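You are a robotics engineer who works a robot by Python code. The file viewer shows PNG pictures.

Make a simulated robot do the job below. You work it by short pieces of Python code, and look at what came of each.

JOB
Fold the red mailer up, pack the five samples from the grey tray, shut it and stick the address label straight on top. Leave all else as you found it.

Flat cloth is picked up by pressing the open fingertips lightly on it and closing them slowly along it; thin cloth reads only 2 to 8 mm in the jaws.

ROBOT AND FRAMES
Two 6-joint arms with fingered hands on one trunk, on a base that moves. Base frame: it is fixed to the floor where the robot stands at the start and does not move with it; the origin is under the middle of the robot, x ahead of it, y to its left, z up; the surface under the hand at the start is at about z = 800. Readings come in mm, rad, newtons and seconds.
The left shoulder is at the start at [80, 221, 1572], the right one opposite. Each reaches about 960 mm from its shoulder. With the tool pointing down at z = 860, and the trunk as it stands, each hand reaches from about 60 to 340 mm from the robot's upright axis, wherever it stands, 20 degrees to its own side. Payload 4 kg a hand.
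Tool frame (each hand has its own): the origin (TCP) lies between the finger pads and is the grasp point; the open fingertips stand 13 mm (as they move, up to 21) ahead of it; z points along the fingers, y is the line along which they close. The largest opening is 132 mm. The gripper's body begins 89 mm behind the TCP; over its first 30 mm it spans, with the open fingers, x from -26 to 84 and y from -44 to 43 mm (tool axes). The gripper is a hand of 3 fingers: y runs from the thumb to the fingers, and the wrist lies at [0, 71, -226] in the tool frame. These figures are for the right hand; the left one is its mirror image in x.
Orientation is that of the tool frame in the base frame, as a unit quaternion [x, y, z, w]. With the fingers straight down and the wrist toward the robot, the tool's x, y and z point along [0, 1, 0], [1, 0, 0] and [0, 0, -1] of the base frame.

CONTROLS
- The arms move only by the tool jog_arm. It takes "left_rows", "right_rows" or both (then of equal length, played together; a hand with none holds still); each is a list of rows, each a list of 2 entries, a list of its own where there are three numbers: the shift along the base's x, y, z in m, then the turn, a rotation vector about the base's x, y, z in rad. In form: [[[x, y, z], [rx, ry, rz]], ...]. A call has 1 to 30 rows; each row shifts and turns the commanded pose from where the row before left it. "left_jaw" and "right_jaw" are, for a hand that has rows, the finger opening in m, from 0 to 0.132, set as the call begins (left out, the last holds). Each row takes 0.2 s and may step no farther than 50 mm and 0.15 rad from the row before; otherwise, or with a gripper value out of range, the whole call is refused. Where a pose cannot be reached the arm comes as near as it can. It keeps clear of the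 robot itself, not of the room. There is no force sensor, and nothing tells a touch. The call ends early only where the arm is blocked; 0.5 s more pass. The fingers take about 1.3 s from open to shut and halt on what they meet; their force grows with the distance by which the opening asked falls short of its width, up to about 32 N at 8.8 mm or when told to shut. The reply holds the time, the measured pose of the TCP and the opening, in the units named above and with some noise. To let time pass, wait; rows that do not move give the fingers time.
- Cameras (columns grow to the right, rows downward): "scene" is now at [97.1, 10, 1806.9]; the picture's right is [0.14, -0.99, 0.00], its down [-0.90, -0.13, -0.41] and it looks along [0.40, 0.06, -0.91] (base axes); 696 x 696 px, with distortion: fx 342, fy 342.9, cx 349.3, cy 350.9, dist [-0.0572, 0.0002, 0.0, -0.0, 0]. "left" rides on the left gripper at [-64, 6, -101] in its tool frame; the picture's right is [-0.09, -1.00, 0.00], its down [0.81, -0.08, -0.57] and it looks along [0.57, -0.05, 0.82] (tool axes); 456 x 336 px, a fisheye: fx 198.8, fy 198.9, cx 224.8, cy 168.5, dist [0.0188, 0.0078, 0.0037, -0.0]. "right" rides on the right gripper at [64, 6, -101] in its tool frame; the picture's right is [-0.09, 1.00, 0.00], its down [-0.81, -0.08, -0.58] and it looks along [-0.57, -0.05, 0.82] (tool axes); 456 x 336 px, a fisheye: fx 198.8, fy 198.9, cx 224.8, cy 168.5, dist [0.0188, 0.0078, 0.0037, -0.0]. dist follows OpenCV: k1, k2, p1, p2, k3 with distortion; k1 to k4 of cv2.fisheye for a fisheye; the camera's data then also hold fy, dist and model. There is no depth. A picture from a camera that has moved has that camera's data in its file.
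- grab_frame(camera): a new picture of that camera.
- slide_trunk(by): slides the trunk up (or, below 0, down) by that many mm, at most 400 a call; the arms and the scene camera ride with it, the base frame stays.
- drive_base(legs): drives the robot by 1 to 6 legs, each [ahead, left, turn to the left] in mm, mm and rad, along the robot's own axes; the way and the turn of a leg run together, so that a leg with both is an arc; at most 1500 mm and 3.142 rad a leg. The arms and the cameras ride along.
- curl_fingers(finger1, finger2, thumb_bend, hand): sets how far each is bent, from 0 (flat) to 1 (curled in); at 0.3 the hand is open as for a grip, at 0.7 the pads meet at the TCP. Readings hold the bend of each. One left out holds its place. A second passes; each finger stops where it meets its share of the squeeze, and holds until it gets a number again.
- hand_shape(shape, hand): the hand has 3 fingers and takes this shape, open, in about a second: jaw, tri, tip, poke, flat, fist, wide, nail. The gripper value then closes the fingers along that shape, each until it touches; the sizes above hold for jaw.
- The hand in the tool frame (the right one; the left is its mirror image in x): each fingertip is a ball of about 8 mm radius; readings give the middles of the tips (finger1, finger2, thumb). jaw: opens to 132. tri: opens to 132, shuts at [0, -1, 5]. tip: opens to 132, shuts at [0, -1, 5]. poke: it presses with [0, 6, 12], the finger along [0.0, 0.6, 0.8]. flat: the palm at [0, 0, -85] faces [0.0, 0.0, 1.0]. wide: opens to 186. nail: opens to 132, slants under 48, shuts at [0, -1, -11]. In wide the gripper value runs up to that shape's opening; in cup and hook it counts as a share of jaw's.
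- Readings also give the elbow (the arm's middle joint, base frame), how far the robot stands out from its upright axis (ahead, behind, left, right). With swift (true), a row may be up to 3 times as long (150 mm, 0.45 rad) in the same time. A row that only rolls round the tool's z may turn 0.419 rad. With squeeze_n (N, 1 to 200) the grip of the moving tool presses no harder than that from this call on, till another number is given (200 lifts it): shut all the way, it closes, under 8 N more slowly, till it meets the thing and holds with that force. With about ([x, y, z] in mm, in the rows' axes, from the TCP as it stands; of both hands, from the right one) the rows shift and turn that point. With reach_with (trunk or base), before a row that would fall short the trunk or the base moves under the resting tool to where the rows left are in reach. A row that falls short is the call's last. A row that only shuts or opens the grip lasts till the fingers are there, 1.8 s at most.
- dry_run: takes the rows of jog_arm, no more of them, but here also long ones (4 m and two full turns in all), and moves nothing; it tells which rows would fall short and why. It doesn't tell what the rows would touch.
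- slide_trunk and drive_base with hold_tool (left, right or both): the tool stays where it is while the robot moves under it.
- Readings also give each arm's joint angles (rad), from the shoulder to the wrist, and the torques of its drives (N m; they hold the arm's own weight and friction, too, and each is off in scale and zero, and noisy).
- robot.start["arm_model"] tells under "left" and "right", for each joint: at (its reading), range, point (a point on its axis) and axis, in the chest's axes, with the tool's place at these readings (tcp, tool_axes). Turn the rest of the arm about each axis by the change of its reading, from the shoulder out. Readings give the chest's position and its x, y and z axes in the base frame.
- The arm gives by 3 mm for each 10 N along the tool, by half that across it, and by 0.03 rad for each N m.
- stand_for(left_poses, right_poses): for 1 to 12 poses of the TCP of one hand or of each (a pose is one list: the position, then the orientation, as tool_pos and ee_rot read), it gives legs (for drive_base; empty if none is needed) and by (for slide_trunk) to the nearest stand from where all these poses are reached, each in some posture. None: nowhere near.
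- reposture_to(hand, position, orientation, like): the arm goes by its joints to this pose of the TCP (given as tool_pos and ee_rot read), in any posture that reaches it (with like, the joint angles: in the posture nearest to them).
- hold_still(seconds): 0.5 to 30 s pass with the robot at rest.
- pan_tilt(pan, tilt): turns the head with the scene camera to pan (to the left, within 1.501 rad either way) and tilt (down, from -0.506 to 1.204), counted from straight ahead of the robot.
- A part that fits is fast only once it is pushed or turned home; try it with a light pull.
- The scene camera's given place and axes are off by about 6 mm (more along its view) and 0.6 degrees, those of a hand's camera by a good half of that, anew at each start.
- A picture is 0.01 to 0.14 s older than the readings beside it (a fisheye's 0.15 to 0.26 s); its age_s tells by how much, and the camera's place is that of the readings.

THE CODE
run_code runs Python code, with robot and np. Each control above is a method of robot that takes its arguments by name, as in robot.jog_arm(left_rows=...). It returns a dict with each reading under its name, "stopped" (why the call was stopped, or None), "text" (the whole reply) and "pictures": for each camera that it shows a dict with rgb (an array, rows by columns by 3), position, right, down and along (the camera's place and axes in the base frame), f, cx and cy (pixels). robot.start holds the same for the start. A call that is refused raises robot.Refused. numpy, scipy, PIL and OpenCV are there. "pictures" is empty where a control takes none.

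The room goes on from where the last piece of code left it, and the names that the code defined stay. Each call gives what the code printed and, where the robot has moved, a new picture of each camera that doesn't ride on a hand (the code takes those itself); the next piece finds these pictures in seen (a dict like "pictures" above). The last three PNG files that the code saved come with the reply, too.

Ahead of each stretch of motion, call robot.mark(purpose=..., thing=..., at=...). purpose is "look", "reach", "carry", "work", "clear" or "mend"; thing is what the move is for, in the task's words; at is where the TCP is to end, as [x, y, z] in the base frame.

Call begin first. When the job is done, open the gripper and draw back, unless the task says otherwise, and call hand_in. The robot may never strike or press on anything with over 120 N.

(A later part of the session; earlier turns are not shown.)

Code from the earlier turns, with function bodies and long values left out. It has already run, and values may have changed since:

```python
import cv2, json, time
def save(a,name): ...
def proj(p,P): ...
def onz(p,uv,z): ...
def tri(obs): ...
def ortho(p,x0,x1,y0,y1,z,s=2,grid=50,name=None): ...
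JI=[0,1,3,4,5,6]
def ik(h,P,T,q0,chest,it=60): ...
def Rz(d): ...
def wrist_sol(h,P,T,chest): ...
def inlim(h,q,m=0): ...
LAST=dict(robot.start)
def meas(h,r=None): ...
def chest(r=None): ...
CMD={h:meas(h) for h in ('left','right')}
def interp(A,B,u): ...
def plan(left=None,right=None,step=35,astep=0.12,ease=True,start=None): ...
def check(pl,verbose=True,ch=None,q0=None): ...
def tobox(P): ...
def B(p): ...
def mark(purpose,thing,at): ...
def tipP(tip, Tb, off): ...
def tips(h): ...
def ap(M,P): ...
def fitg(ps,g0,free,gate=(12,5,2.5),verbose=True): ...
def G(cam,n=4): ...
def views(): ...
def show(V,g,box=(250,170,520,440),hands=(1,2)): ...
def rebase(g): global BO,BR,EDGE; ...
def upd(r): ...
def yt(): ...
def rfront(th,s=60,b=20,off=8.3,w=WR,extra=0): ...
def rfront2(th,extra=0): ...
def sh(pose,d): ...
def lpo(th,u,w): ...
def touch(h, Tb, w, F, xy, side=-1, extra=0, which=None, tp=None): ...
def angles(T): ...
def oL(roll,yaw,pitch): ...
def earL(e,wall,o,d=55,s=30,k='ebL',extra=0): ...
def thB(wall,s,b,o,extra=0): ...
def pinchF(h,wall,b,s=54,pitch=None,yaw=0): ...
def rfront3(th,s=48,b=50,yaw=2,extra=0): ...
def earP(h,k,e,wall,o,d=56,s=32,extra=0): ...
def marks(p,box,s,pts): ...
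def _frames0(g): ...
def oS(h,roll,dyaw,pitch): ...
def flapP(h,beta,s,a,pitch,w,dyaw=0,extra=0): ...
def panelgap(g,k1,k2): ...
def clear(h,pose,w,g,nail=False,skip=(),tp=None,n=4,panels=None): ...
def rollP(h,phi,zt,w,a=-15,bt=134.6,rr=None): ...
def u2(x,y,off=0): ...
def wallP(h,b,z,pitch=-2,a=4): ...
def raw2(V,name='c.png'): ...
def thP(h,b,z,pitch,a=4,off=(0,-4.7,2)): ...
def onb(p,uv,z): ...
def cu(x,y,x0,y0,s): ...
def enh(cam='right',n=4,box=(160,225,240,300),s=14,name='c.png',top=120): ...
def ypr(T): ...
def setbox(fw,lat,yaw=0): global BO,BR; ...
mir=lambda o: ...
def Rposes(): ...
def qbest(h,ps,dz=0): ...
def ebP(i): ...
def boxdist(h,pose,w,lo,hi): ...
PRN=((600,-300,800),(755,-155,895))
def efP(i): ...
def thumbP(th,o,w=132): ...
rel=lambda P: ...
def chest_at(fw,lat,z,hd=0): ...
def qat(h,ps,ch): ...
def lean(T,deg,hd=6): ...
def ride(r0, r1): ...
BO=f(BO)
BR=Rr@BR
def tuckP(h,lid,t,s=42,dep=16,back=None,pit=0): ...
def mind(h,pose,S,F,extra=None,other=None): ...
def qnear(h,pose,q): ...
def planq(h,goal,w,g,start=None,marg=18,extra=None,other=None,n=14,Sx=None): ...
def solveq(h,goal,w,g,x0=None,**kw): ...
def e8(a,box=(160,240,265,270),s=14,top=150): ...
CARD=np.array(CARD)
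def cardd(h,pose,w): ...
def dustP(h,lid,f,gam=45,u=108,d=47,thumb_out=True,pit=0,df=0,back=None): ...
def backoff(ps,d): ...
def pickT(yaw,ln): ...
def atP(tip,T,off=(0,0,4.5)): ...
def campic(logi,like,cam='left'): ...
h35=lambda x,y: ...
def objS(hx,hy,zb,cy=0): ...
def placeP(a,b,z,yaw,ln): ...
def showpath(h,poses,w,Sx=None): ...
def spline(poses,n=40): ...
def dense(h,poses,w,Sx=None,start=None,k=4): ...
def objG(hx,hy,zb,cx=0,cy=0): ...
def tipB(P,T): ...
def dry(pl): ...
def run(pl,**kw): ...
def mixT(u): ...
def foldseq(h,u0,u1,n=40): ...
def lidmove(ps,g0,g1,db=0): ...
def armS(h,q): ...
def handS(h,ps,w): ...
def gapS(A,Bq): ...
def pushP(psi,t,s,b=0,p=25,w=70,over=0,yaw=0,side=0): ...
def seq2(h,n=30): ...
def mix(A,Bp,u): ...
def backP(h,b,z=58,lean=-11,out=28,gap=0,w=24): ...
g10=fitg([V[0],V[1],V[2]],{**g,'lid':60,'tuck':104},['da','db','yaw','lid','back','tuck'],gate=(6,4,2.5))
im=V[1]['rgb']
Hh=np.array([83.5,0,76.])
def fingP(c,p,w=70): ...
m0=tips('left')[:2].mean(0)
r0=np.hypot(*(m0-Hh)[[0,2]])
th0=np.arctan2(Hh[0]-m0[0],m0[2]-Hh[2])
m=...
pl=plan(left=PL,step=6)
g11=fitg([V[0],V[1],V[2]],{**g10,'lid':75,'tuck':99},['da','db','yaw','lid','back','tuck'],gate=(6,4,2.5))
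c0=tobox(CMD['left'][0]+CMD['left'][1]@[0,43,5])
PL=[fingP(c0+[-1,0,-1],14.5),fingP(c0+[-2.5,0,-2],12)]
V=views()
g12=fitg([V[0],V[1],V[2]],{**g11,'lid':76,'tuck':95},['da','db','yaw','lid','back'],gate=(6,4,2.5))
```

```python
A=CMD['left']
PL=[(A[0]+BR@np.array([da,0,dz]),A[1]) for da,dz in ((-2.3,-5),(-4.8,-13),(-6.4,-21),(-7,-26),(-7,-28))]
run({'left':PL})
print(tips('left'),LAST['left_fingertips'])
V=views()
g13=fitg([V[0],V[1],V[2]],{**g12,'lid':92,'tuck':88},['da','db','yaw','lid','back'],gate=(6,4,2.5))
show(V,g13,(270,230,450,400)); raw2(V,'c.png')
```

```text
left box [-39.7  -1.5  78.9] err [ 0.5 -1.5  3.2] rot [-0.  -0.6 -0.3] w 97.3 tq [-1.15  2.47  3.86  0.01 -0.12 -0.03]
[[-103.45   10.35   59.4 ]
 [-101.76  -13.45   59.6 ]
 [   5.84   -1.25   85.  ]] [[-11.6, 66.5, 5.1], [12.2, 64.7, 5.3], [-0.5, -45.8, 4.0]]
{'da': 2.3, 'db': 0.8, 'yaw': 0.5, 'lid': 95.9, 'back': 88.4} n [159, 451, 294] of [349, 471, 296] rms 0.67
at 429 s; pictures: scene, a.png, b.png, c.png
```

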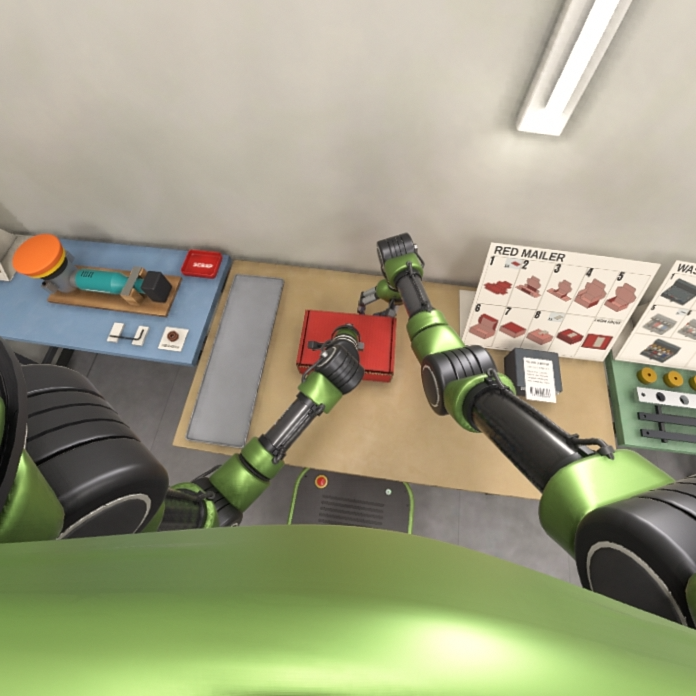

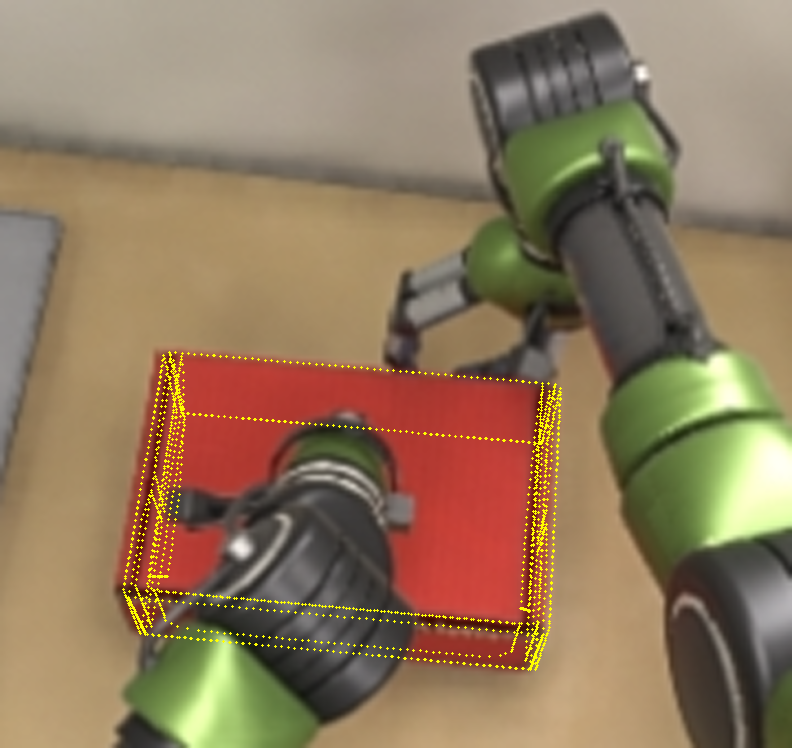

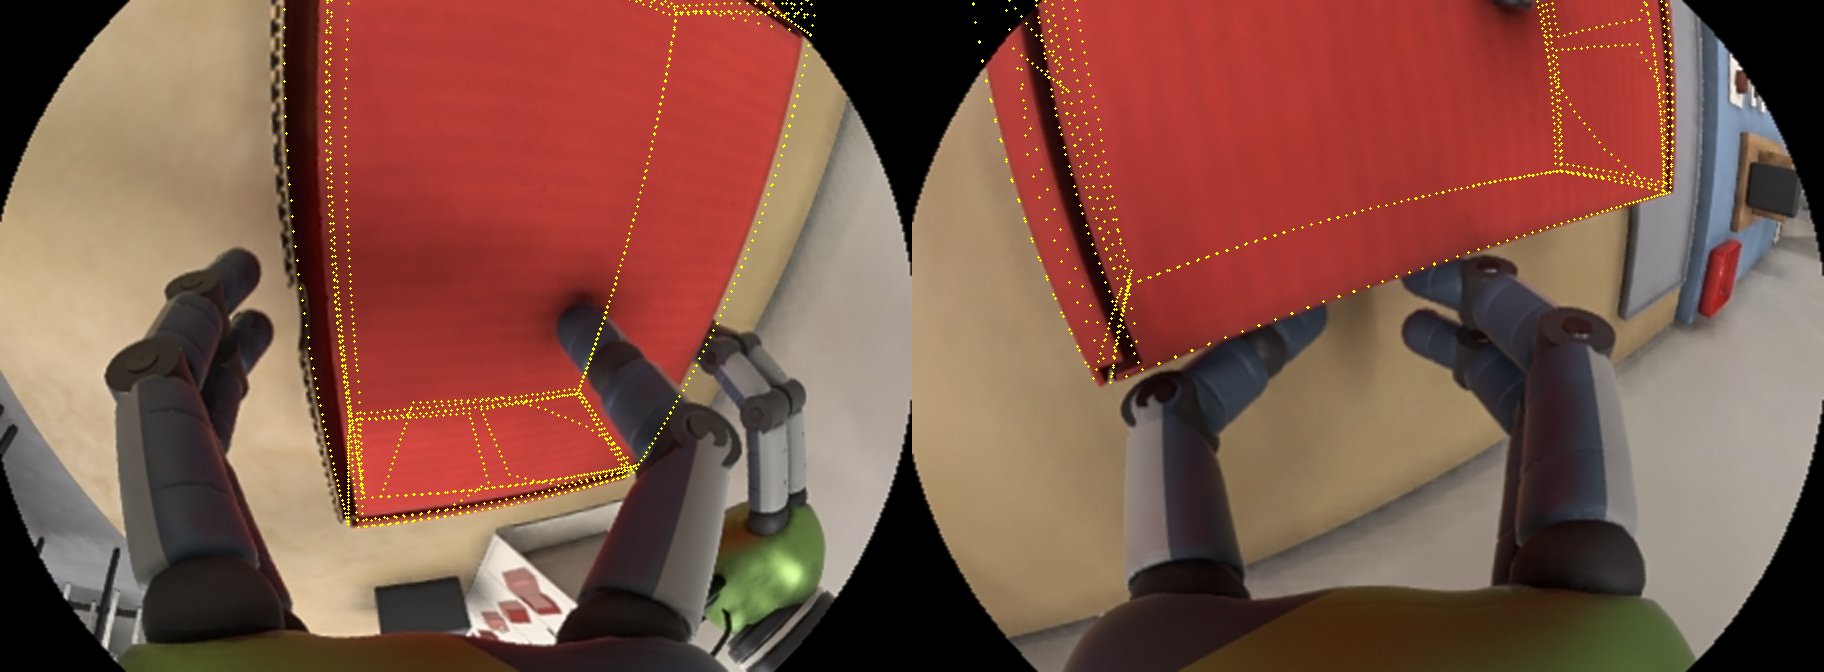

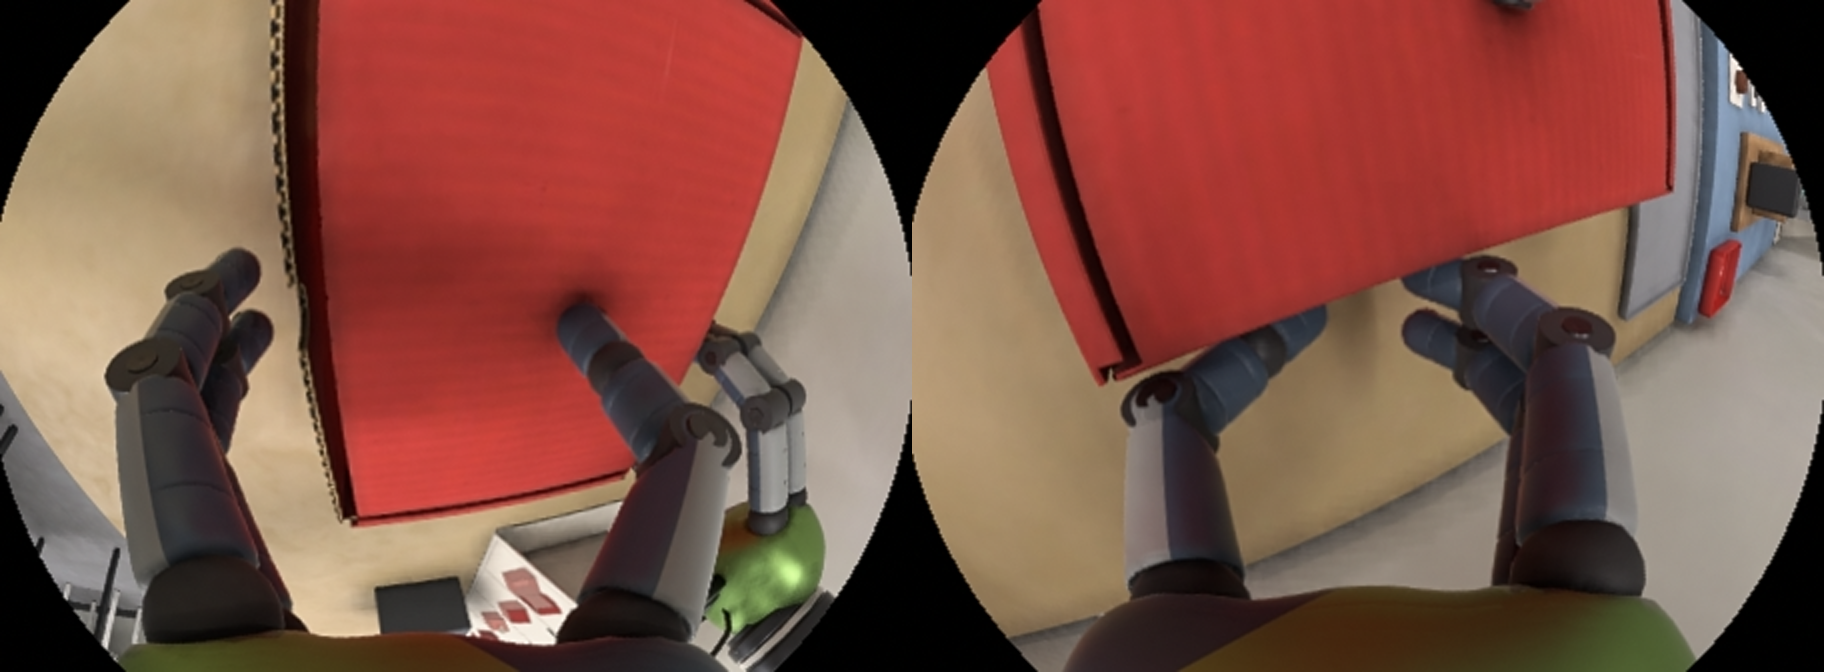

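```python
Sc=G('scene',12)
a=cv2.resize(Sc['rgb'][338:412,495:575],None,fx=12,fy=12,interpolation=cv2.INTER_CUBIC)
save(a,'a.png')
ortho(Sc,580,780,-320,-130,885,5,20,'o.png')
L8=G('left',10)
save(cv2.resize(L8['rgb'][270:336,170:260],None,fx=11,fy=11,interpolation=cv2.INTER_CUBIC),'b.png')
print(PRN)
```

```text
((600, -300, 800), (755, -155, 895))
at 429 s; pictures: a.png, o.png, b.png
```

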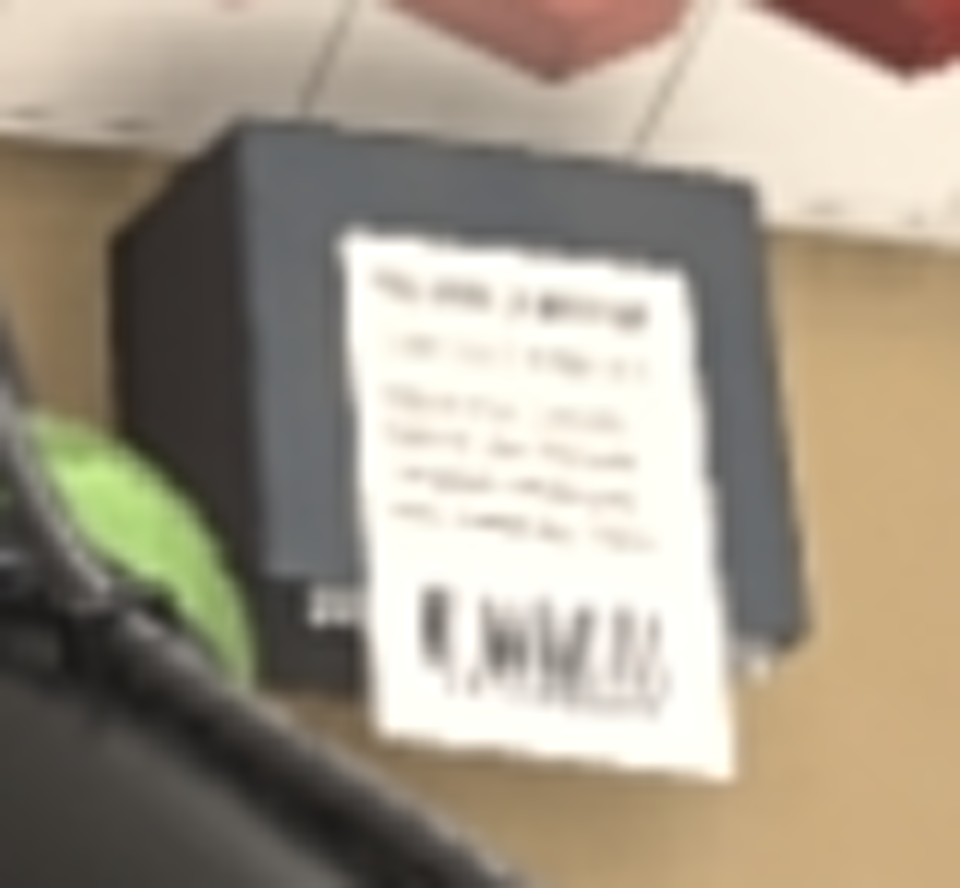

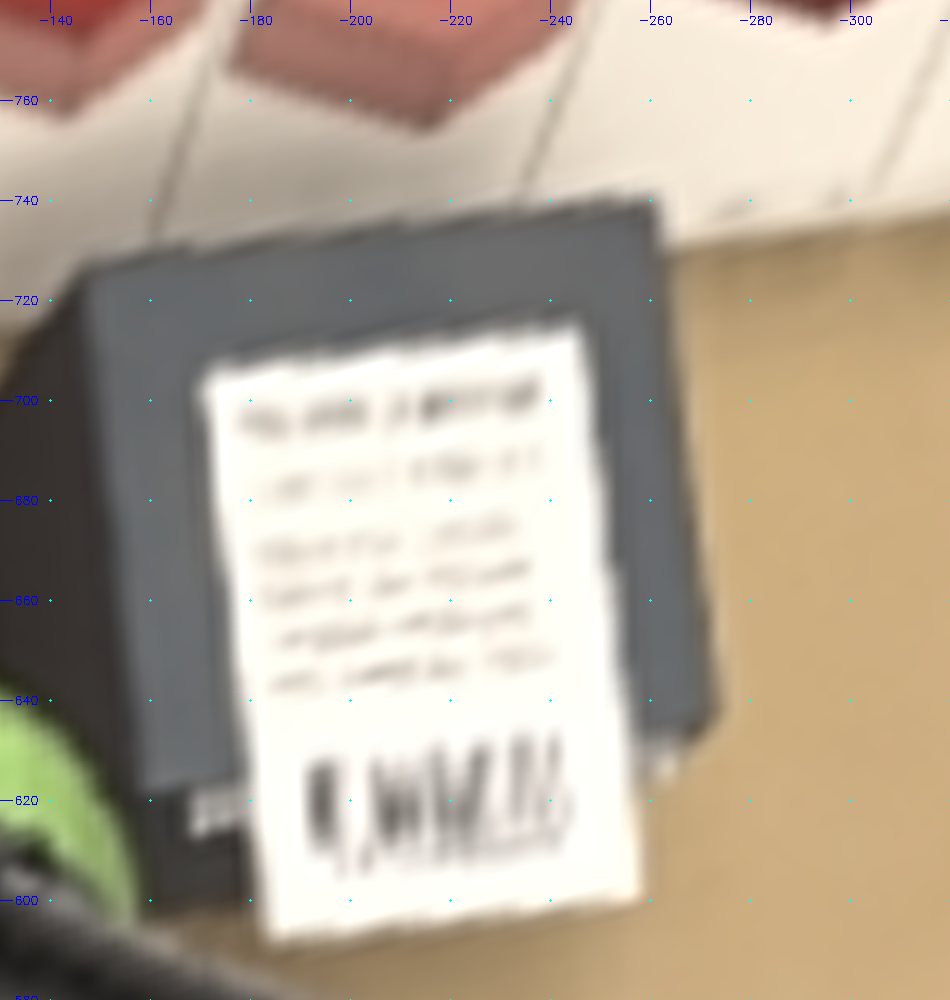

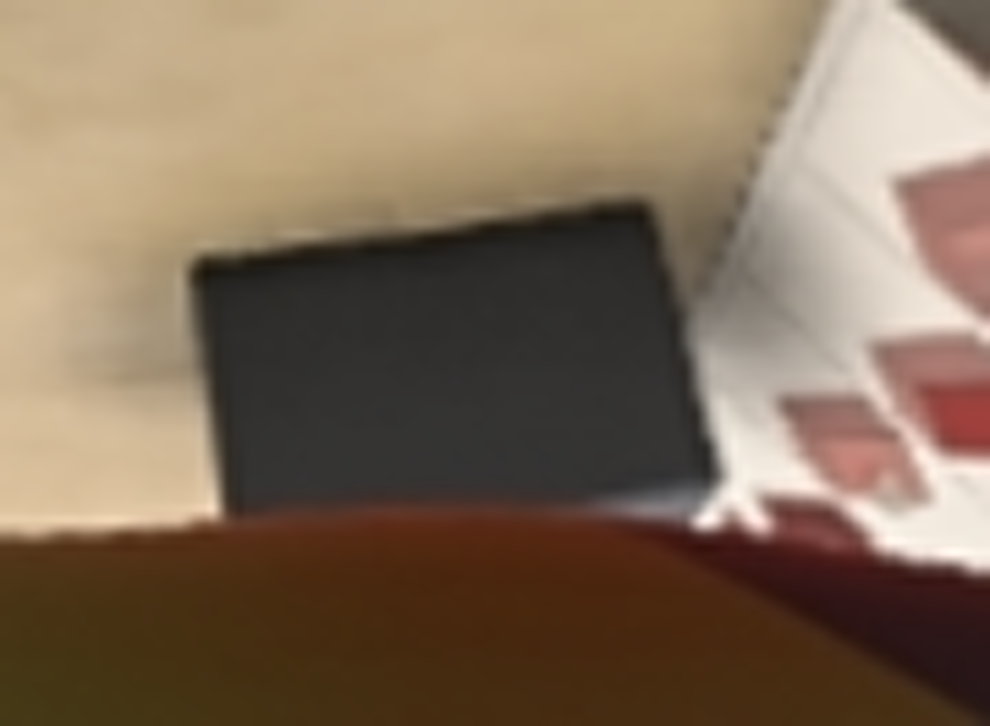

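```python
print(np.array(CARD))
C=np.array(CARD,float)
bl,br,tl,tr=np.array([739,-21,813.]),np.array([789,-435,814.]),np.array([883,-2,1074.]),np.array([941,-420,1068.])
Wd=np.linalg.norm(br-bl); Ht=np.linalg.norm(tl-bl); s=8
uu,vv=np.meshgrid(np.linspace(0.38,1.0,int(Wd*0.62*5)),np.linspace(0.48,0.03,int(Ht*0.45*5)))
Pp=(1-vv)[...,None]*((1-uu)[...,None]*bl+uu[...,None]*br)+vv[...,None]*((1-uu)[...,None]*tl+uu[...,None]*tr)
uv=proj(Sc,Pp).astype(np.float32); save(cv2.remap(Sc['rgb'],uv[...,0],uv[...,1],cv2.INTER_CUBIC),'a.png')
def labT(head,pit,roll=0):
    z=Rz(head)@np.array([np.cos(np.radians(pit)),0,-np.sin(np.radians(pit))]); y=Rz(head)@np.array([np.sin(np.radians(pit)),0,np.cos(np.radians(pit))])
    return np.array([np.cross(y,z),y,z]).T
for hd in (6,16,26):
  for pit in (0,10,20):
    ps=atP([610,-222,885],labT(hd,pit)); print(hd,pit,[s[JI].round(2).tolist() for s in wrist_sol('right',*ps,chest()) if inlim('right',s)])
for pit in (15,22):
    ps=atP(B([-35,-10,122]),labT(8.8,pit)); print('place',pit,[s[JI].round(2).tolist() for s in wrist_sol('right',*ps,chest()) if inlim('right',s)])
print(LAST['right_joint angles'])
```

```text
[[ 883.38   -2.14 1074.26]
 [ 941.05 -420.41 1067.97]
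 [ 789.28 -434.75  814.05]
 [ 738.81  -21.03  813.22]]
6 0 [[1.15, -0.35, 1.61, -2.21, 1.05, 1.59], [1.15, -0.35, 1.61, 0.93, -1.05, -1.55]]
6 10 [[1.09, -0.37, 1.74, -2.46, 1.11, 1.83], [1.09, -0.37, 1.74, 0.68, -1.11, -1.31]]
6 20 [[1.01, -0.36, 1.85, -2.68, 1.22, 2.04], [1.01, -0.36, 1.85, 0.46, -1.22, -1.1]]
16 0 [[1.2, -0.25, 1.54, -2.22, 1.24, 1.47], [1.2, -0.25, 1.54, 0.92, -1.24, -1.67]]
16 10 [[1.14, -0.28, 1.68, -2.44, 1.27, 1.66], [1.14, -0.28, 1.68, 0.71, -1.27, -1.48]]
16 20 [[1.06, -0.28, 1.79, -2.64, 1.34, 1.83], [1.06, -0.28, 1.79, 0.5, -1.34, -1.31]]
26 0 [[1.22, -0.15, 1.45, -2.25, 1.39, 1.36], [1.22, -0.15, 1.45, 0.89, -1.39, -1.78]]
26 10 [[1.16, -0.18, 1.6, -2.44, 1.41, 1.52], [1.16, -0.18, 1.6, 0.71, -1.41, -1.63]]
26 20 [[1.09, -0.2, 1.72, -2.62, 1.46, 1.66], [1.09, -0.2, 1.72, 0.52, -1.46, -1.48]]
place 15 [[-1.02, -0.15, 1.73, 2.62, 1.25, -2.08], [-1.02, -0.15, 1.73, -0.52, -1.25, 1.06]]
place 22 [[-0.98, -0.13, 1.78, 2.75, 1.36, -2.18], [-0.98, -0.13, 1.78, -0.4, -1.36, 0.96]]
[-0.363, 0.59, 0.0, 0.852, -0.157, -1.62, -1.244]
at 429 s; pictures: a.png
```

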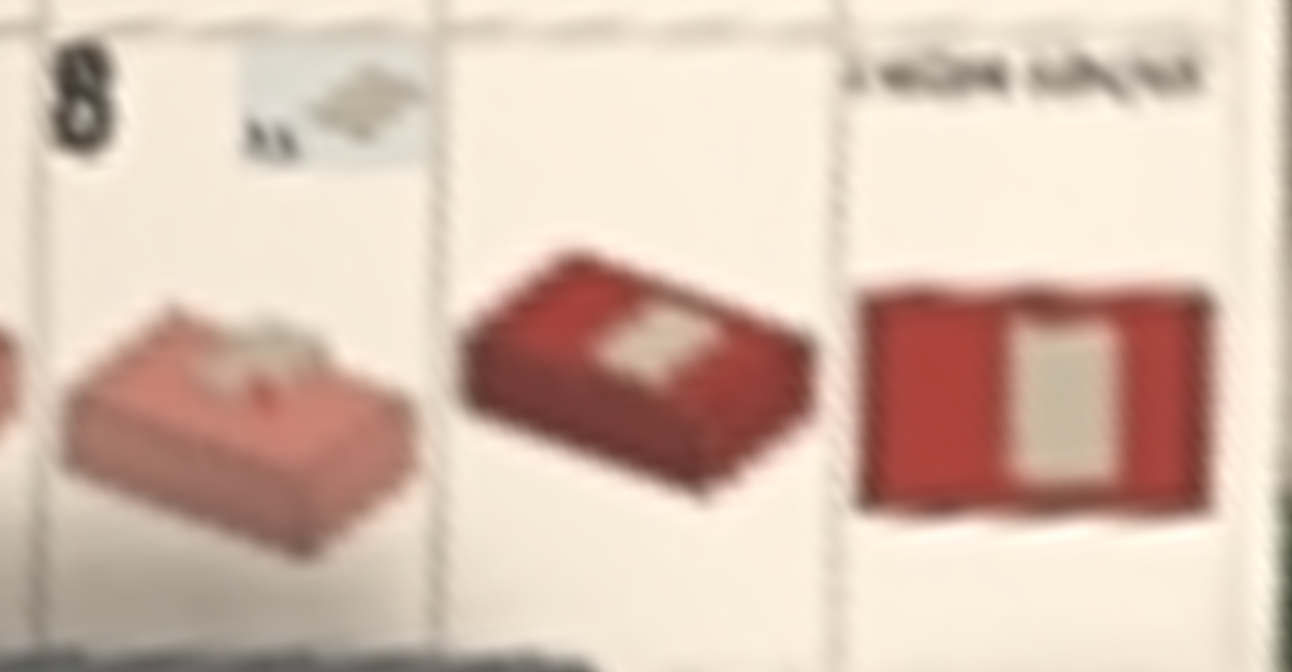

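```python
for hd,pit in ((6,5),(16,5),(26,5),(36,5),(26,0),(36,0),(46,0)):
    ps=atP([612,-222,885],labT(hd,pit)); pre=backoff(ps,50)
    mid=(B([60,-200,180]),interp(CMD['right'],pre,0.3)[1]); mid2=(np.array([560,-150,990.]),interp(CMD['right'],pre,0.8)[1])
    p=plan(right=[mid,mid2,pre,ps],step=50,astep=0.14)
    print(hd,pit,qat('right',pre,chest()),qat('right',ps,chest()),len(p['right']),dry(p).split('\n')[0][:330]); print()
```

```text
6 5 [ 1.33 -0.41  1.72  0.82 -1.22 -1.58] [ 1.11 -0.36  1.68  0.81 -1.07 -1.42] 16 right hand would fall short: row 10, 11, 12, 13, 14 (row 10: the arm would meet the robot's body; short by 30.0 mm and 0.087 rad; another posture of the arm reaches the last pose; with reach_with the robot looks for a place from which the rows are in reach)

16 5 [ 1.36 -0.29  1.64  0.8  -1.39 -1.7 ] [ 1.17 -0.27  1.61  0.81 -1.25 -1.57] 15 right hand would fall short: row 10, 11, 12, 13 (row 10: the arm would meet the robot's body; short by 22.0 mm and 0.07 rad; another posture of the arm reaches the last pose; with reach_with the robot looks for a place from which the rows are in reach)

26 5 [ 1.35 -0.17  1.54  0.78 -1.52 -1.8 ] [ 1.19 -0.17  1.52  0.8  -1.39 -1.7 ] 15 every row is in reach

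36 5 [ 1.32 -0.04  1.41  0.75 -1.62 -1.9 ] [ 1.18 -0.07  1.42  0.78 -1.51 -1.81] 15 every row is in reach

26 0 [ 1.38 -0.14  1.44  0.86 -1.51 -1.88] [ 1.21 -0.15  1.44  0.89 -1.38 -1.77] 15 every row is in reach

36 0 [ 1.34 -0.01  1.31  0.82 -1.61 -1.97] [ 1.2  -0.04  1.34  0.86 -1.51 -1.88] 15 every row is in reach

46 0 [ 1.3   0.12  1.15  0.78 -1.68 -2.07] [ 1.18  0.07  1.21  0.82 -1.6  -1.98] 16 every row is in reach
at 429 s; pictures: scene
```

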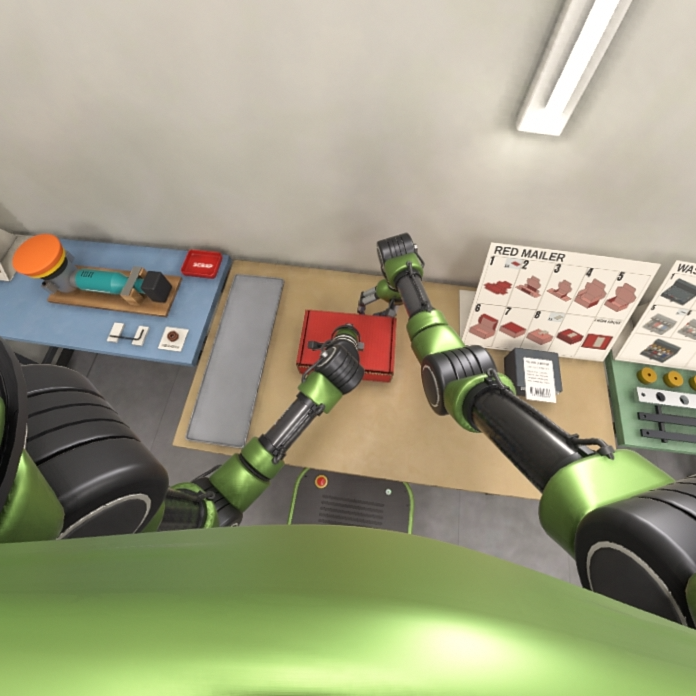

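```python
A=CMD['left']
mark('work','mailer: press the lid home',A[0]+[0,0,-2.5])
run({'left':[(A[0]+[0,0,-2.5],A[1])]})
print(tips('left')[2])
up=(A[0]+BR@np.array([2,0,40]),A[1])
mark('clear','mailer: lid',up[0])
run(plan(left=[up],step=20))
V=views()
g14=fitg([V[0],V[1],V[2]],{**g13,'lid':92},['da','db','yaw','lid','back','front'],gate=(4,2.5))
raw2(V,'c.png')
```

```text
left box [-38.7  -1.9  77.1] err [ 1.6 -1.9  3.9] rot [ 0.  -1.2 -0.2] w 98.0 tq [-0.19  1.76  2.52  0.32 -0.32 -0.02]
[ 6.84 -1.54 83.66]
left box [-40.2   0.2 111.8] err [-1.9  0.2 -3.9] rot [ 0.1  0.  -0.3] w 96.3 tq [-0.32  5.52  7.23 -0.43  0.29 -0.09]
{'da': 2.5, 'db': 0.8, 'yaw': 0.5, 'lid': 110.3, 'back': 88.5, 'front': 84.9} n [185, 421, 293] of [375, 421, 295] rms 0.48
at 431 s; pictures: scene, c.png
```

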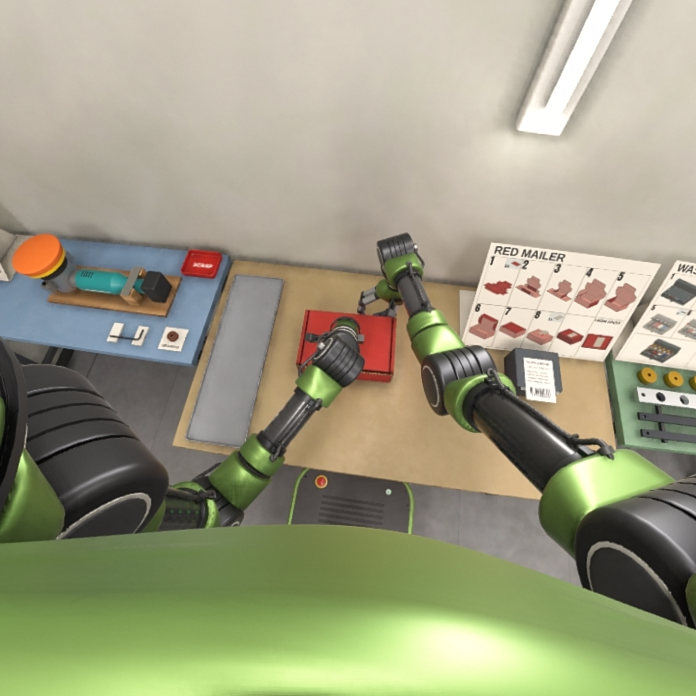

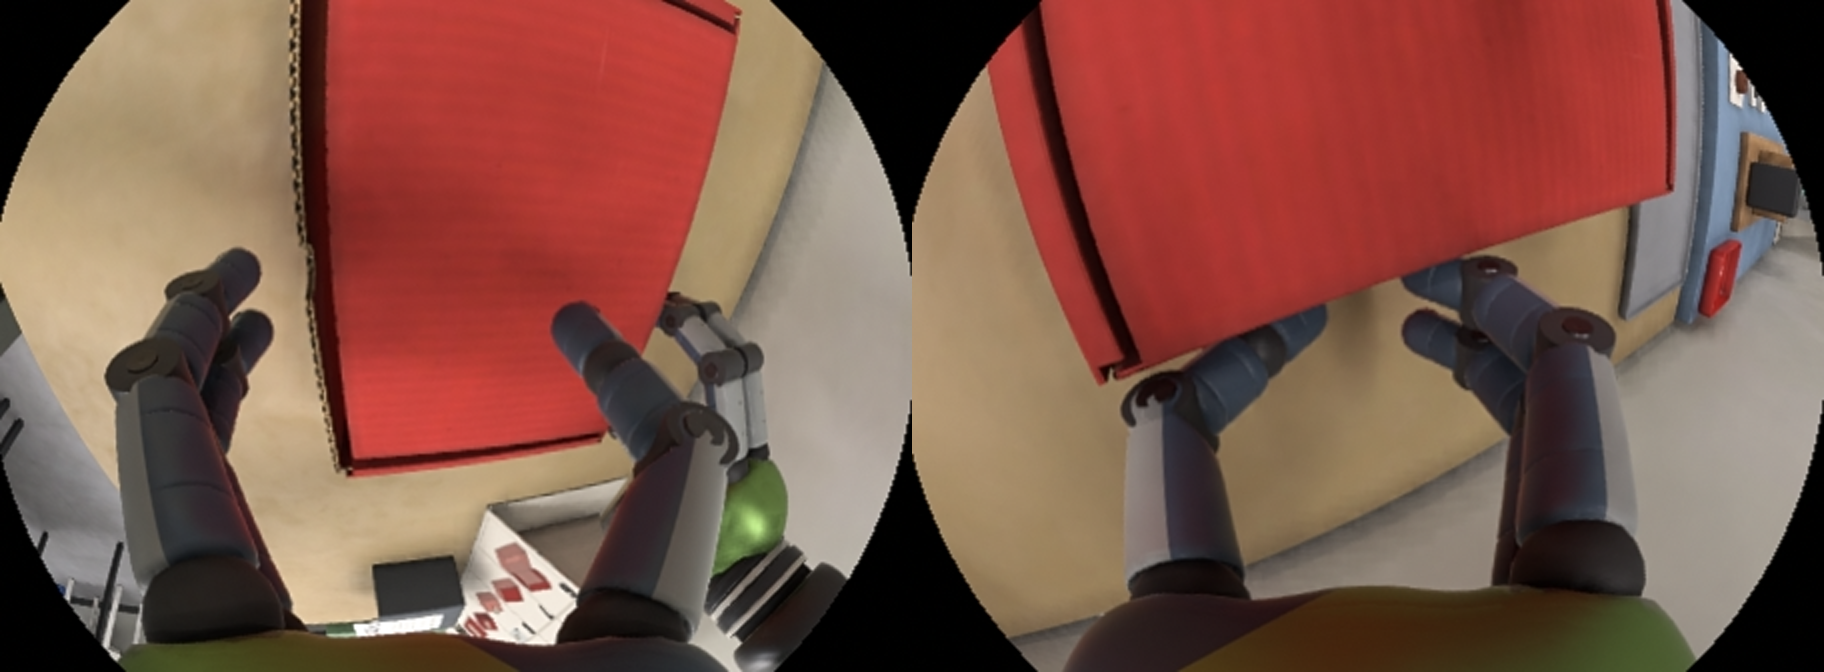

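```python
g=dict(g14); g.update(lid=92.5,tuck=85,dustL=90,dustR=90,da=2.3); rebase(g); HB=np.degrees(np.arctan2(BR[1,0],BR[0,0])); print(BO,HB)
TLb=labT(27,3); Gl=atP([612,-222,886],TLb); preLb=backoff(Gl,52)
A=CMD['right']
Wp=[A,(B([112,-85,105]),mix(A,preLb,0.03)),(B([70,-185,150]),mix(A,preLb,0.22)),(np.array([640,-40,975.]),Rz(10)@mix(A,preLb,0.55)),(np.array([578,-170,945.]),Rz(8)@mix(A,preLb,0.87)),(np.array([560,-235,900.]),Rz(3)@mix(A,preLb,0.98)),preLb]
plR=plan(right=spline(Wp,70),step=42,astep=0.135)['right']
def pinP(a,b,z,w=96,p=-4): return fingP(np.array([a,b,z]),p,w)
Lh=pinP(54,-17,85+42); A2=CMD['left']
Ls=plan(left=spline([A2,(B([20,10,135]),mix(A2,Lh,0.4)),Lh],20),step=22)['left']
plL=[A2]*3+Ls; n=max(len(plL),len(plR)); plL+=[plL[-1]]*(n-len(plL)); plR+=[plR[-1]]*(n-len(plR))
pl={'left':plL,'right':plR}; check(pl); print(dry(pl).split('\n')[0][:300])
qr=np.array(LAST['right_joint angles']); ql=np.array(LAST['left_joint angles'])
for a_,b_ in zip(plL,plR):
    qr,_=ik('right',*b_,qr,chest()); ql,_=ik('left',*a_,ql,chest())
    Sr=handS('right',b_,30); dp=np.linalg.norm(np.maximum(np.maximum(np.array([622,-290,0])-Sr[:,:3],Sr[:,:3]-np.array([745,-150,887])),0),axis=1)-Sr[:,3]
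    print(b_[0].round(0),qr[JI].round(2),clear('right',b_,30,g,n=1),cardd('right',b_,30),round(dp.min()),round(gapS(np.vstack([armS('right',qr),Sr]),np.vstack([armS('left',ql),handS('left',a_,96)]))),clear('left',a_,96,g,n=1))
```

```text
[643.04 284.82 800.  ] 8.93844873339827
left 17 rows; q end [-0.33  0.31  1.5  -0.23 -1.22 -2.75] min [-0.55 -0.23  1.5  -0.53 -1.22 -2.75] max [-0.33  0.31  2.01 -0.23 -1.03 -2.46] maxdq 0.10  
right 17 rows; q end [ 1.37 -0.14  1.49  0.81 -1.53 -1.84] min [-0.34 -0.22  0.88 -0.16 -1.85 -1.85] max [ 1.37  0.6   2.01  0.81 -1.53 -1.27] maxdq 0.22  
every row is in reach
[757. 241. 874.] [-0.34  0.6   0.88 -0.16 -1.66 -1.27] [('lid/f1tip', 4.6)] (158, 'palm') 306 72 [('front/f1tip', 15.1)]
[767. 218. 905.] [-0.29  0.55  1.05 -0.15 -1.75 -1.31] [('lid/thtip', 20.5)] (134, 'palm') 290 87 [('front/f1tip', 15.1)]
[762. 185. 926.] [-0.23  0.45  1.27 -0.12 -1.82 -1.31] [('back/thtip', 28.9)] (107, 'palm') 260 101 [('front/f1tip', 15.1)]
[753. 148. 940.] [-0.15  0.34  1.47 -0.07 -1.85 -1.3 ] [('outR/thtip', 53.4)] (89, 'palm') 226 122 [('front/f2tip', 18.9)]
[740. 111. 950.] [-0.05  0.24  1.63 -0.01 -1.85 -1.3 ] [('stripR/f1tip', 83.5)] (81, 'thmid') 194 153 [('lid/f1tip', 29.6)]
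[723.  76. 959.] [ 0.05  0.14  1.76  0.06 -1.84 -1.33] [('stripR/f1tip', 108.2)] (82, 'thmid') 163 174 [('lid/f1tip', 37.0)]
[700.  44. 966.] [ 0.16  0.05  1.87  0.13 -1.82 -1.37] [('outR/f1tip', 133.4)] (98, 'thmid') 135 198 [('lid/f1tip', 40.5)]
[676.  12. 971.] [ 0.28 -0.03  1.95  0.21 -1.8  -1.44] [('table/thmid', 141.6)] (115, 'thtip') 110 226 [('lid/f1tip', 42.0)]
[652. -21. 974.] [ 0.43 -0.11  2.    0.3  -1.78 -1.51] [('table/thmid', 140.0)] (137, 'thtip') 85 255 [('lid/f1tip', 43.1)]
[632. -55. 974.] [ 0.59 -0.16  2.01  0.4  -1.75 -1.59] [('table/thmid', 134.7)] (157, 'thtip') 60 271 [('lid/f1tip', 43.1)]
[615. -87. 970.] [ 0.76 -0.2   1.98  0.49 -1.73 -1.66] [('table/thmid', 125.1)] (172, 'thtip') 48 264 [('lid/f1tip', 42.0)]
[ 600. -116.  963.] [ 0.9  -0.22  1.94  0.57 -1.71 -1.71] [('table/thmid', 113.5)] (184, 'thtip') 48 257 [('lid/f1tip', 41.0)]
[ 588. -145.  954.] [ 1.04 -0.22  1.87  0.64 -1.7  -1.75] [('table/thmid', 100.6)] (193, 'thtip') 47 250 [('lid/f1tip', 41.0)]
[ 576. -176.  942.] [ 1.17 -0.21  1.79  0.7  -1.68 -1.78] [('table/thmid', 85.6)] (200, 'thtip') 47 249 [('lid/f1tip', 41.0)]
[ 564. -209.  921.] [ 1.28 -0.18  1.66  0.74 -1.65 -1.83] [('table/thmid', 62.0)] (203, 'thtip') 49 255 [('lid/f1tip', 41.0)]
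[ 560. -237.  898.] [ 1.35 -0.15  1.53  0.78 -1.58 -1.85] [('table/thmid', 36.6)] (202, 'thtip') 51 264 [('lid/f1tip', 41.0)]
[ 562. -248.  889.] [ 1.37 -0.14  1.49  0.81 -1.53 -1.84] [('table/thmid', 27.0)] (199, 'thtip') 48 265 [('lid/f1tip', 41.0)]
at 431 s; pictures: scene
```

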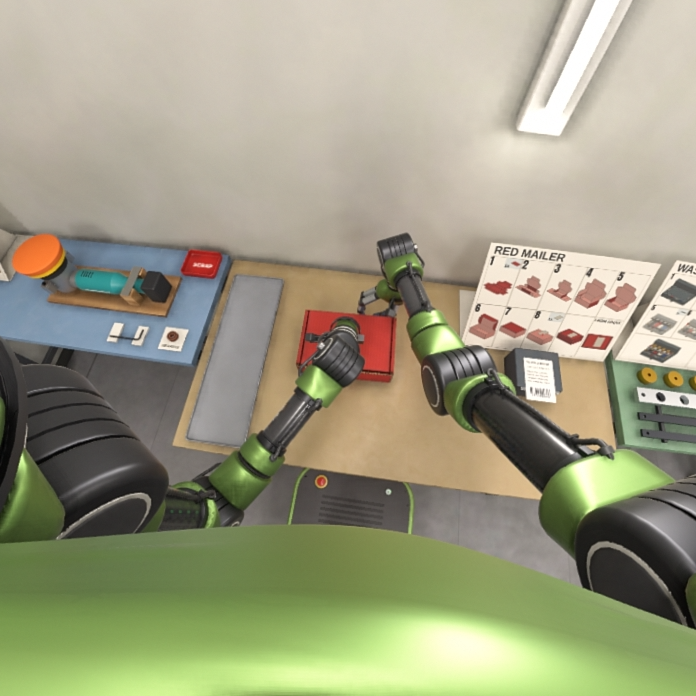

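```python
mark('reach','address label',preLb[0])
run(pl,lj=96,rj=30)
V=G('scene',8),G('left',3),G('right',8)
raw2(V,'c.png'); ortho(V[0],560,780,-320,-130,885,4,20,'o.png')
save(cv2.resize(V[2]['rgb'][60:250,130:330],None,fx=5,fy=5,interpolation=cv2.INTER_CUBIC),'a.png')
```

```text
left box [107.5 -19.2 126.3] err [-2.7 -2.2 -1.8] rot [ 0.1  0.1 -0.2] w 96.7 tq [ 0.95 14.33  6.59 -0.46  0.26 -0.18]
right box [-162.3 -512.2   90.1] err [0.8 1.1 1.1] rot [ 0.3 -0.3 -0. ] w 31.1 tq [ 1.85  7.42  7.93  0.96 -0.18  0.12]
at 435 s; pictures: scene, c.png, o.png, a.png
```

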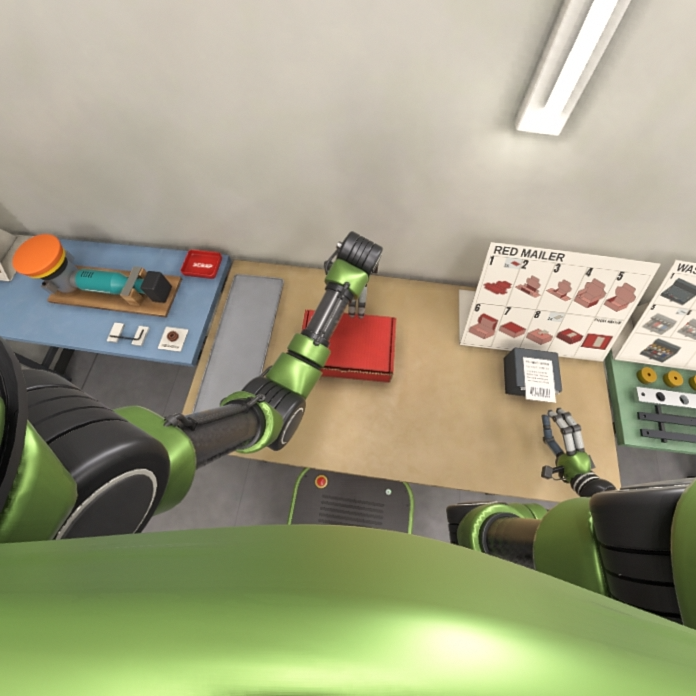

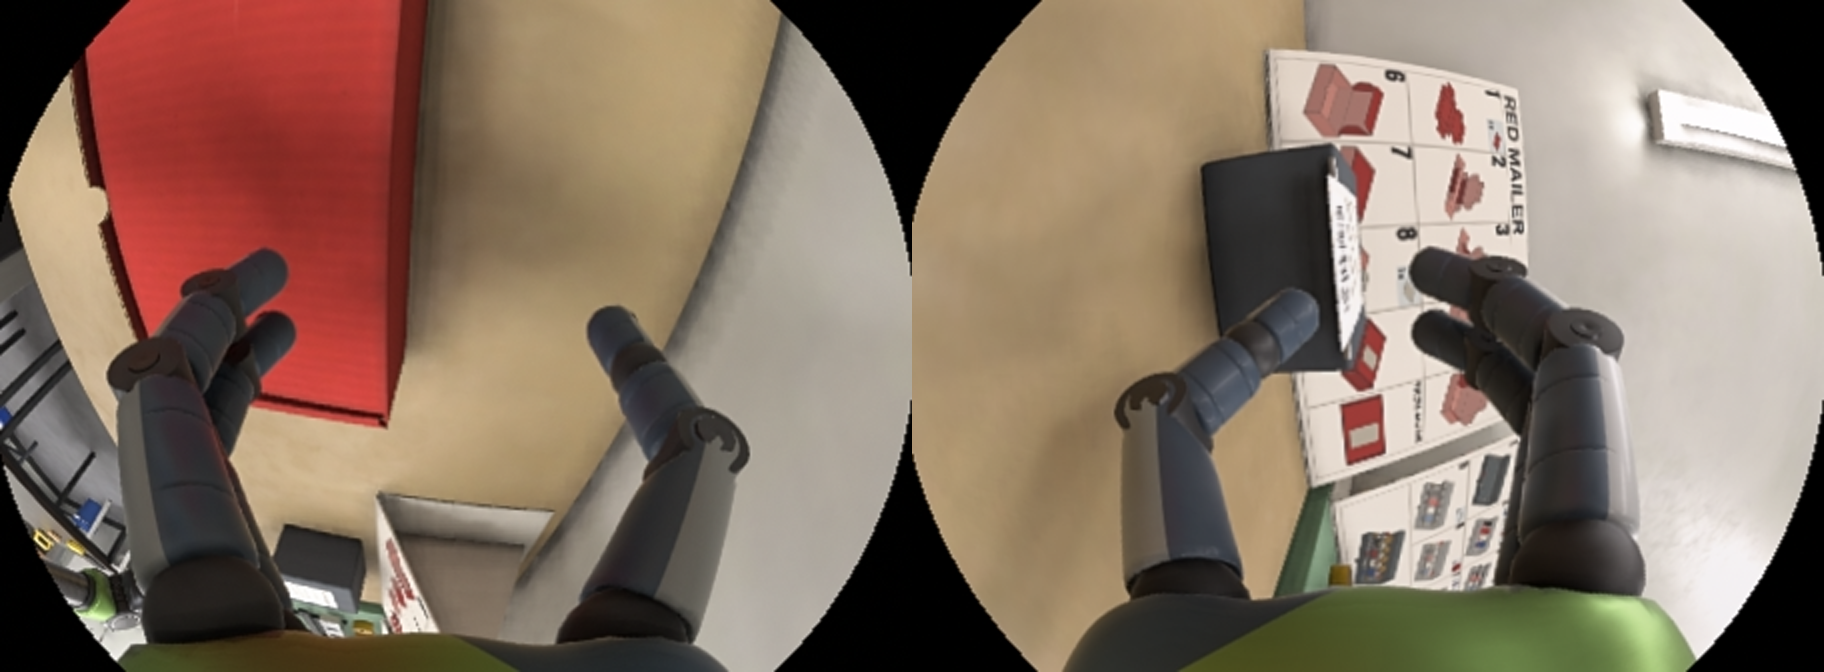

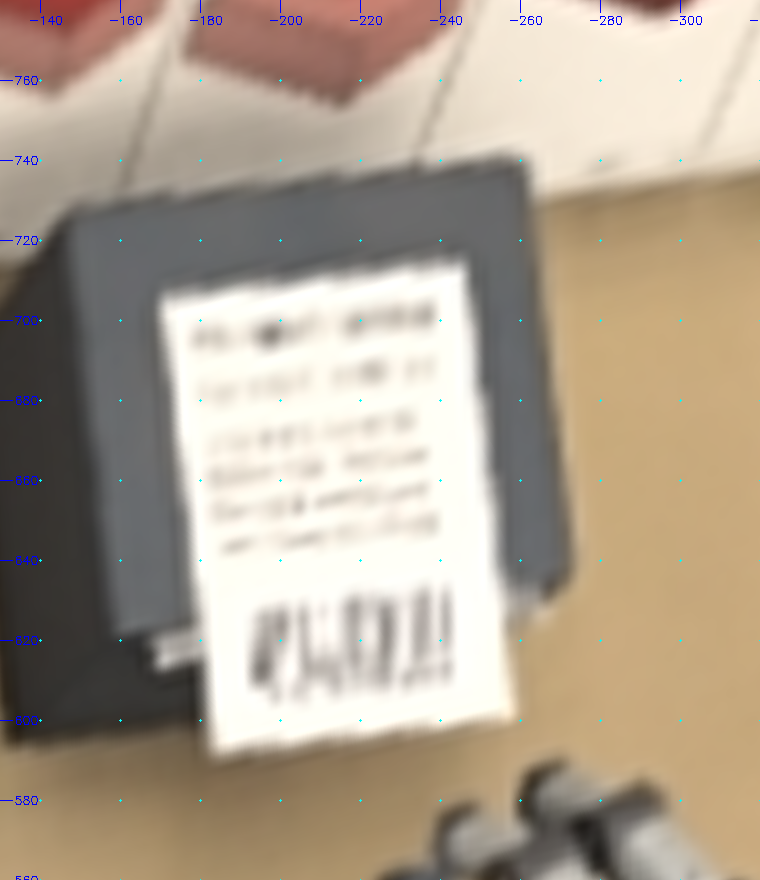

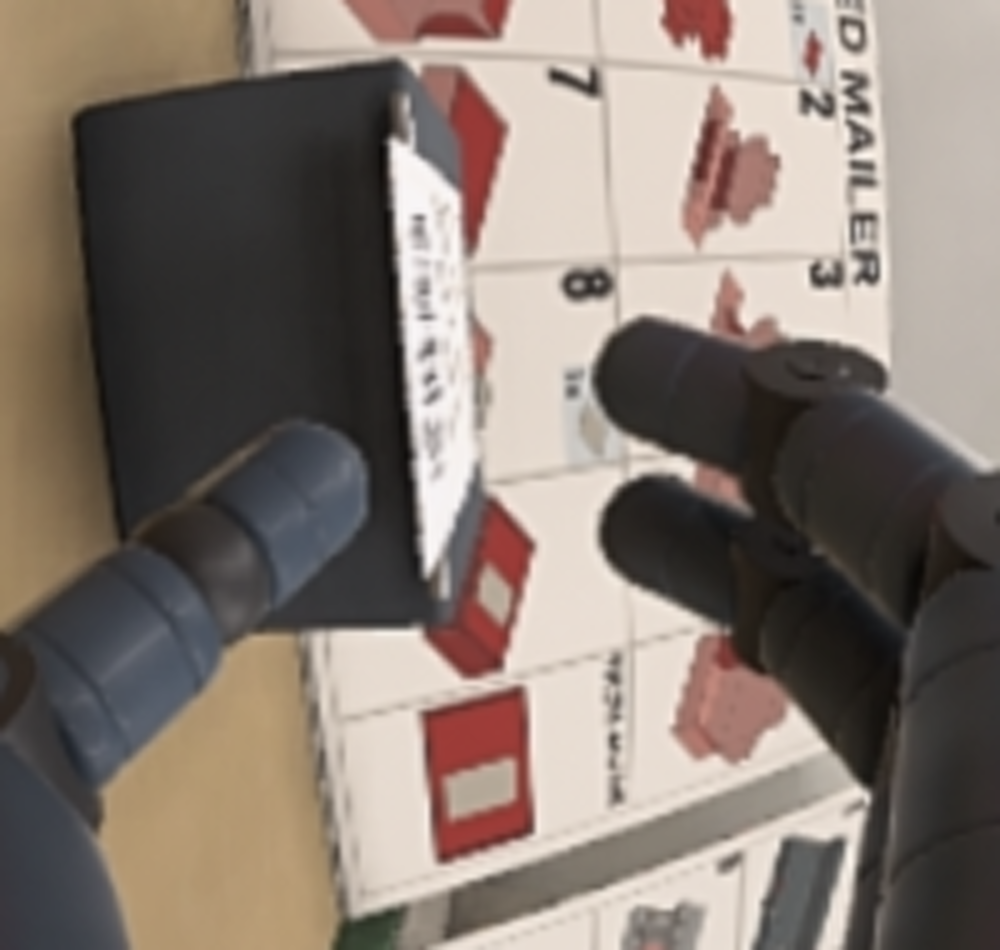

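```python
def cr(x,y): return (130+(x+.5)/5-.5,60+(y+.5)/5-.5)
sp_=lambda x,y: proj(V[0],np.array([x,y,885.]))
for nm,sc,rc in (('nl',(591.5,-183),(388,138)),('nr',(601,-259),(427,580)),('fl',(706,-170),(459,192)),('fr',(715,-246),(478,468)),('bar',(613,-169),(394,92)),('prnNL',(621.5,-159),(404,58))):
    X,e=tri([(V[0],sp_(*sc)),(V[2],cr(*rc))]); print(nm,X.round(1),e)
print(V[2]['position'],onz(V[2],cr(76,112),800), onz(V[0],sp_(594,-131),800))
P,T=meas('right'); print([ (P+T@np.array(t)).round(1) for t in LAST['right_fingertips']])
for t in LAST['right_fingertips']:
    X=P+T@np.array(t); print('scene proj of tip on z=885',onz(V[0],proj(V[0],X),885).round(1))
```

```text
nl [ 597.2 -190.2  874. ] [array([ 0.9, -0.2]), array([-1.6, -2.2])]
nr [ 605.2 -265.6  875.3] [array([0.5, 0.1]), array([-0.7, -1.2])]
fl [ 712.1 -175.9  875.4] [array([ 0.7, -0.1]), array([-0.7, -1. ])]
fr [ 721.1 -253.5  875. ] [array([0.9, 0. ]), array([-0.7, -1.2])]
bar [ 619.2 -175.8  872.6] [array([ 0.6, -0.2]), array([-0.9, -1.2])]
prnNL [ 627.7 -165.6  873.5] [array([ 0.7, -0.2]), array([-1.1, -1.5])]
[ 437.96 -237.2   900.1 ] [ 635.25 -165.21  800.  ] [ 629.14 -163.36  800.  ]
[array([ 561.9, -233.2,  912.9]), array([ 573.6, -254.1,  912.7]), array([ 565.2, -245.4,  865.5])]
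scene proj of tip on z=885 [ 572.7 -247.9  885. ]
scene proj of tip on z=885 [ 584.7 -269.3  885. ]
scene proj of tip on z=885 [ 558.  -235.5  885. ]
at 435 s; pictures: none, as the robot has not moved
```

```python
TLb=labT(27,2); Gl=atP([614,-228.5,874.5],TLb)
pl=plan(right=[backoff(Gl,30),Gl],step=[16,12]); t=dry(pl); print(t[:60], clear('right',Gl,24,g,n=1))
if t.startswith('every'):
    mark('reach','address label',Gl[0])
    run(pl,rj=24)
    V=views(); raw2(V,'c.png'); P,T=meas('right'); print([ (P+T@np.array(t)).round(1) for t in LAST['right_fingertips']])
    ortho(V[0],560,780,-320,-130,875,4,20,'o.png')
```

```text
every row is in reach
right fingertips at the last pose, as  [('table/thmid', 13.9)]
right box [-112.2 -505.1   76.4] err [ 0.5 -1.2  1.7] rot [ 0.1 -0.2  0. ] w 23.2 tq [ 0.77  6.47  8.25  1.02 -0.07  0.11]
[array([ 610.8, -218.4,  896. ]), array([ 621.2, -240. ,  896.2]), array([ 613.6, -230.9,  855.7])]
at 437 s; pictures: scene, c.png, o.png
```

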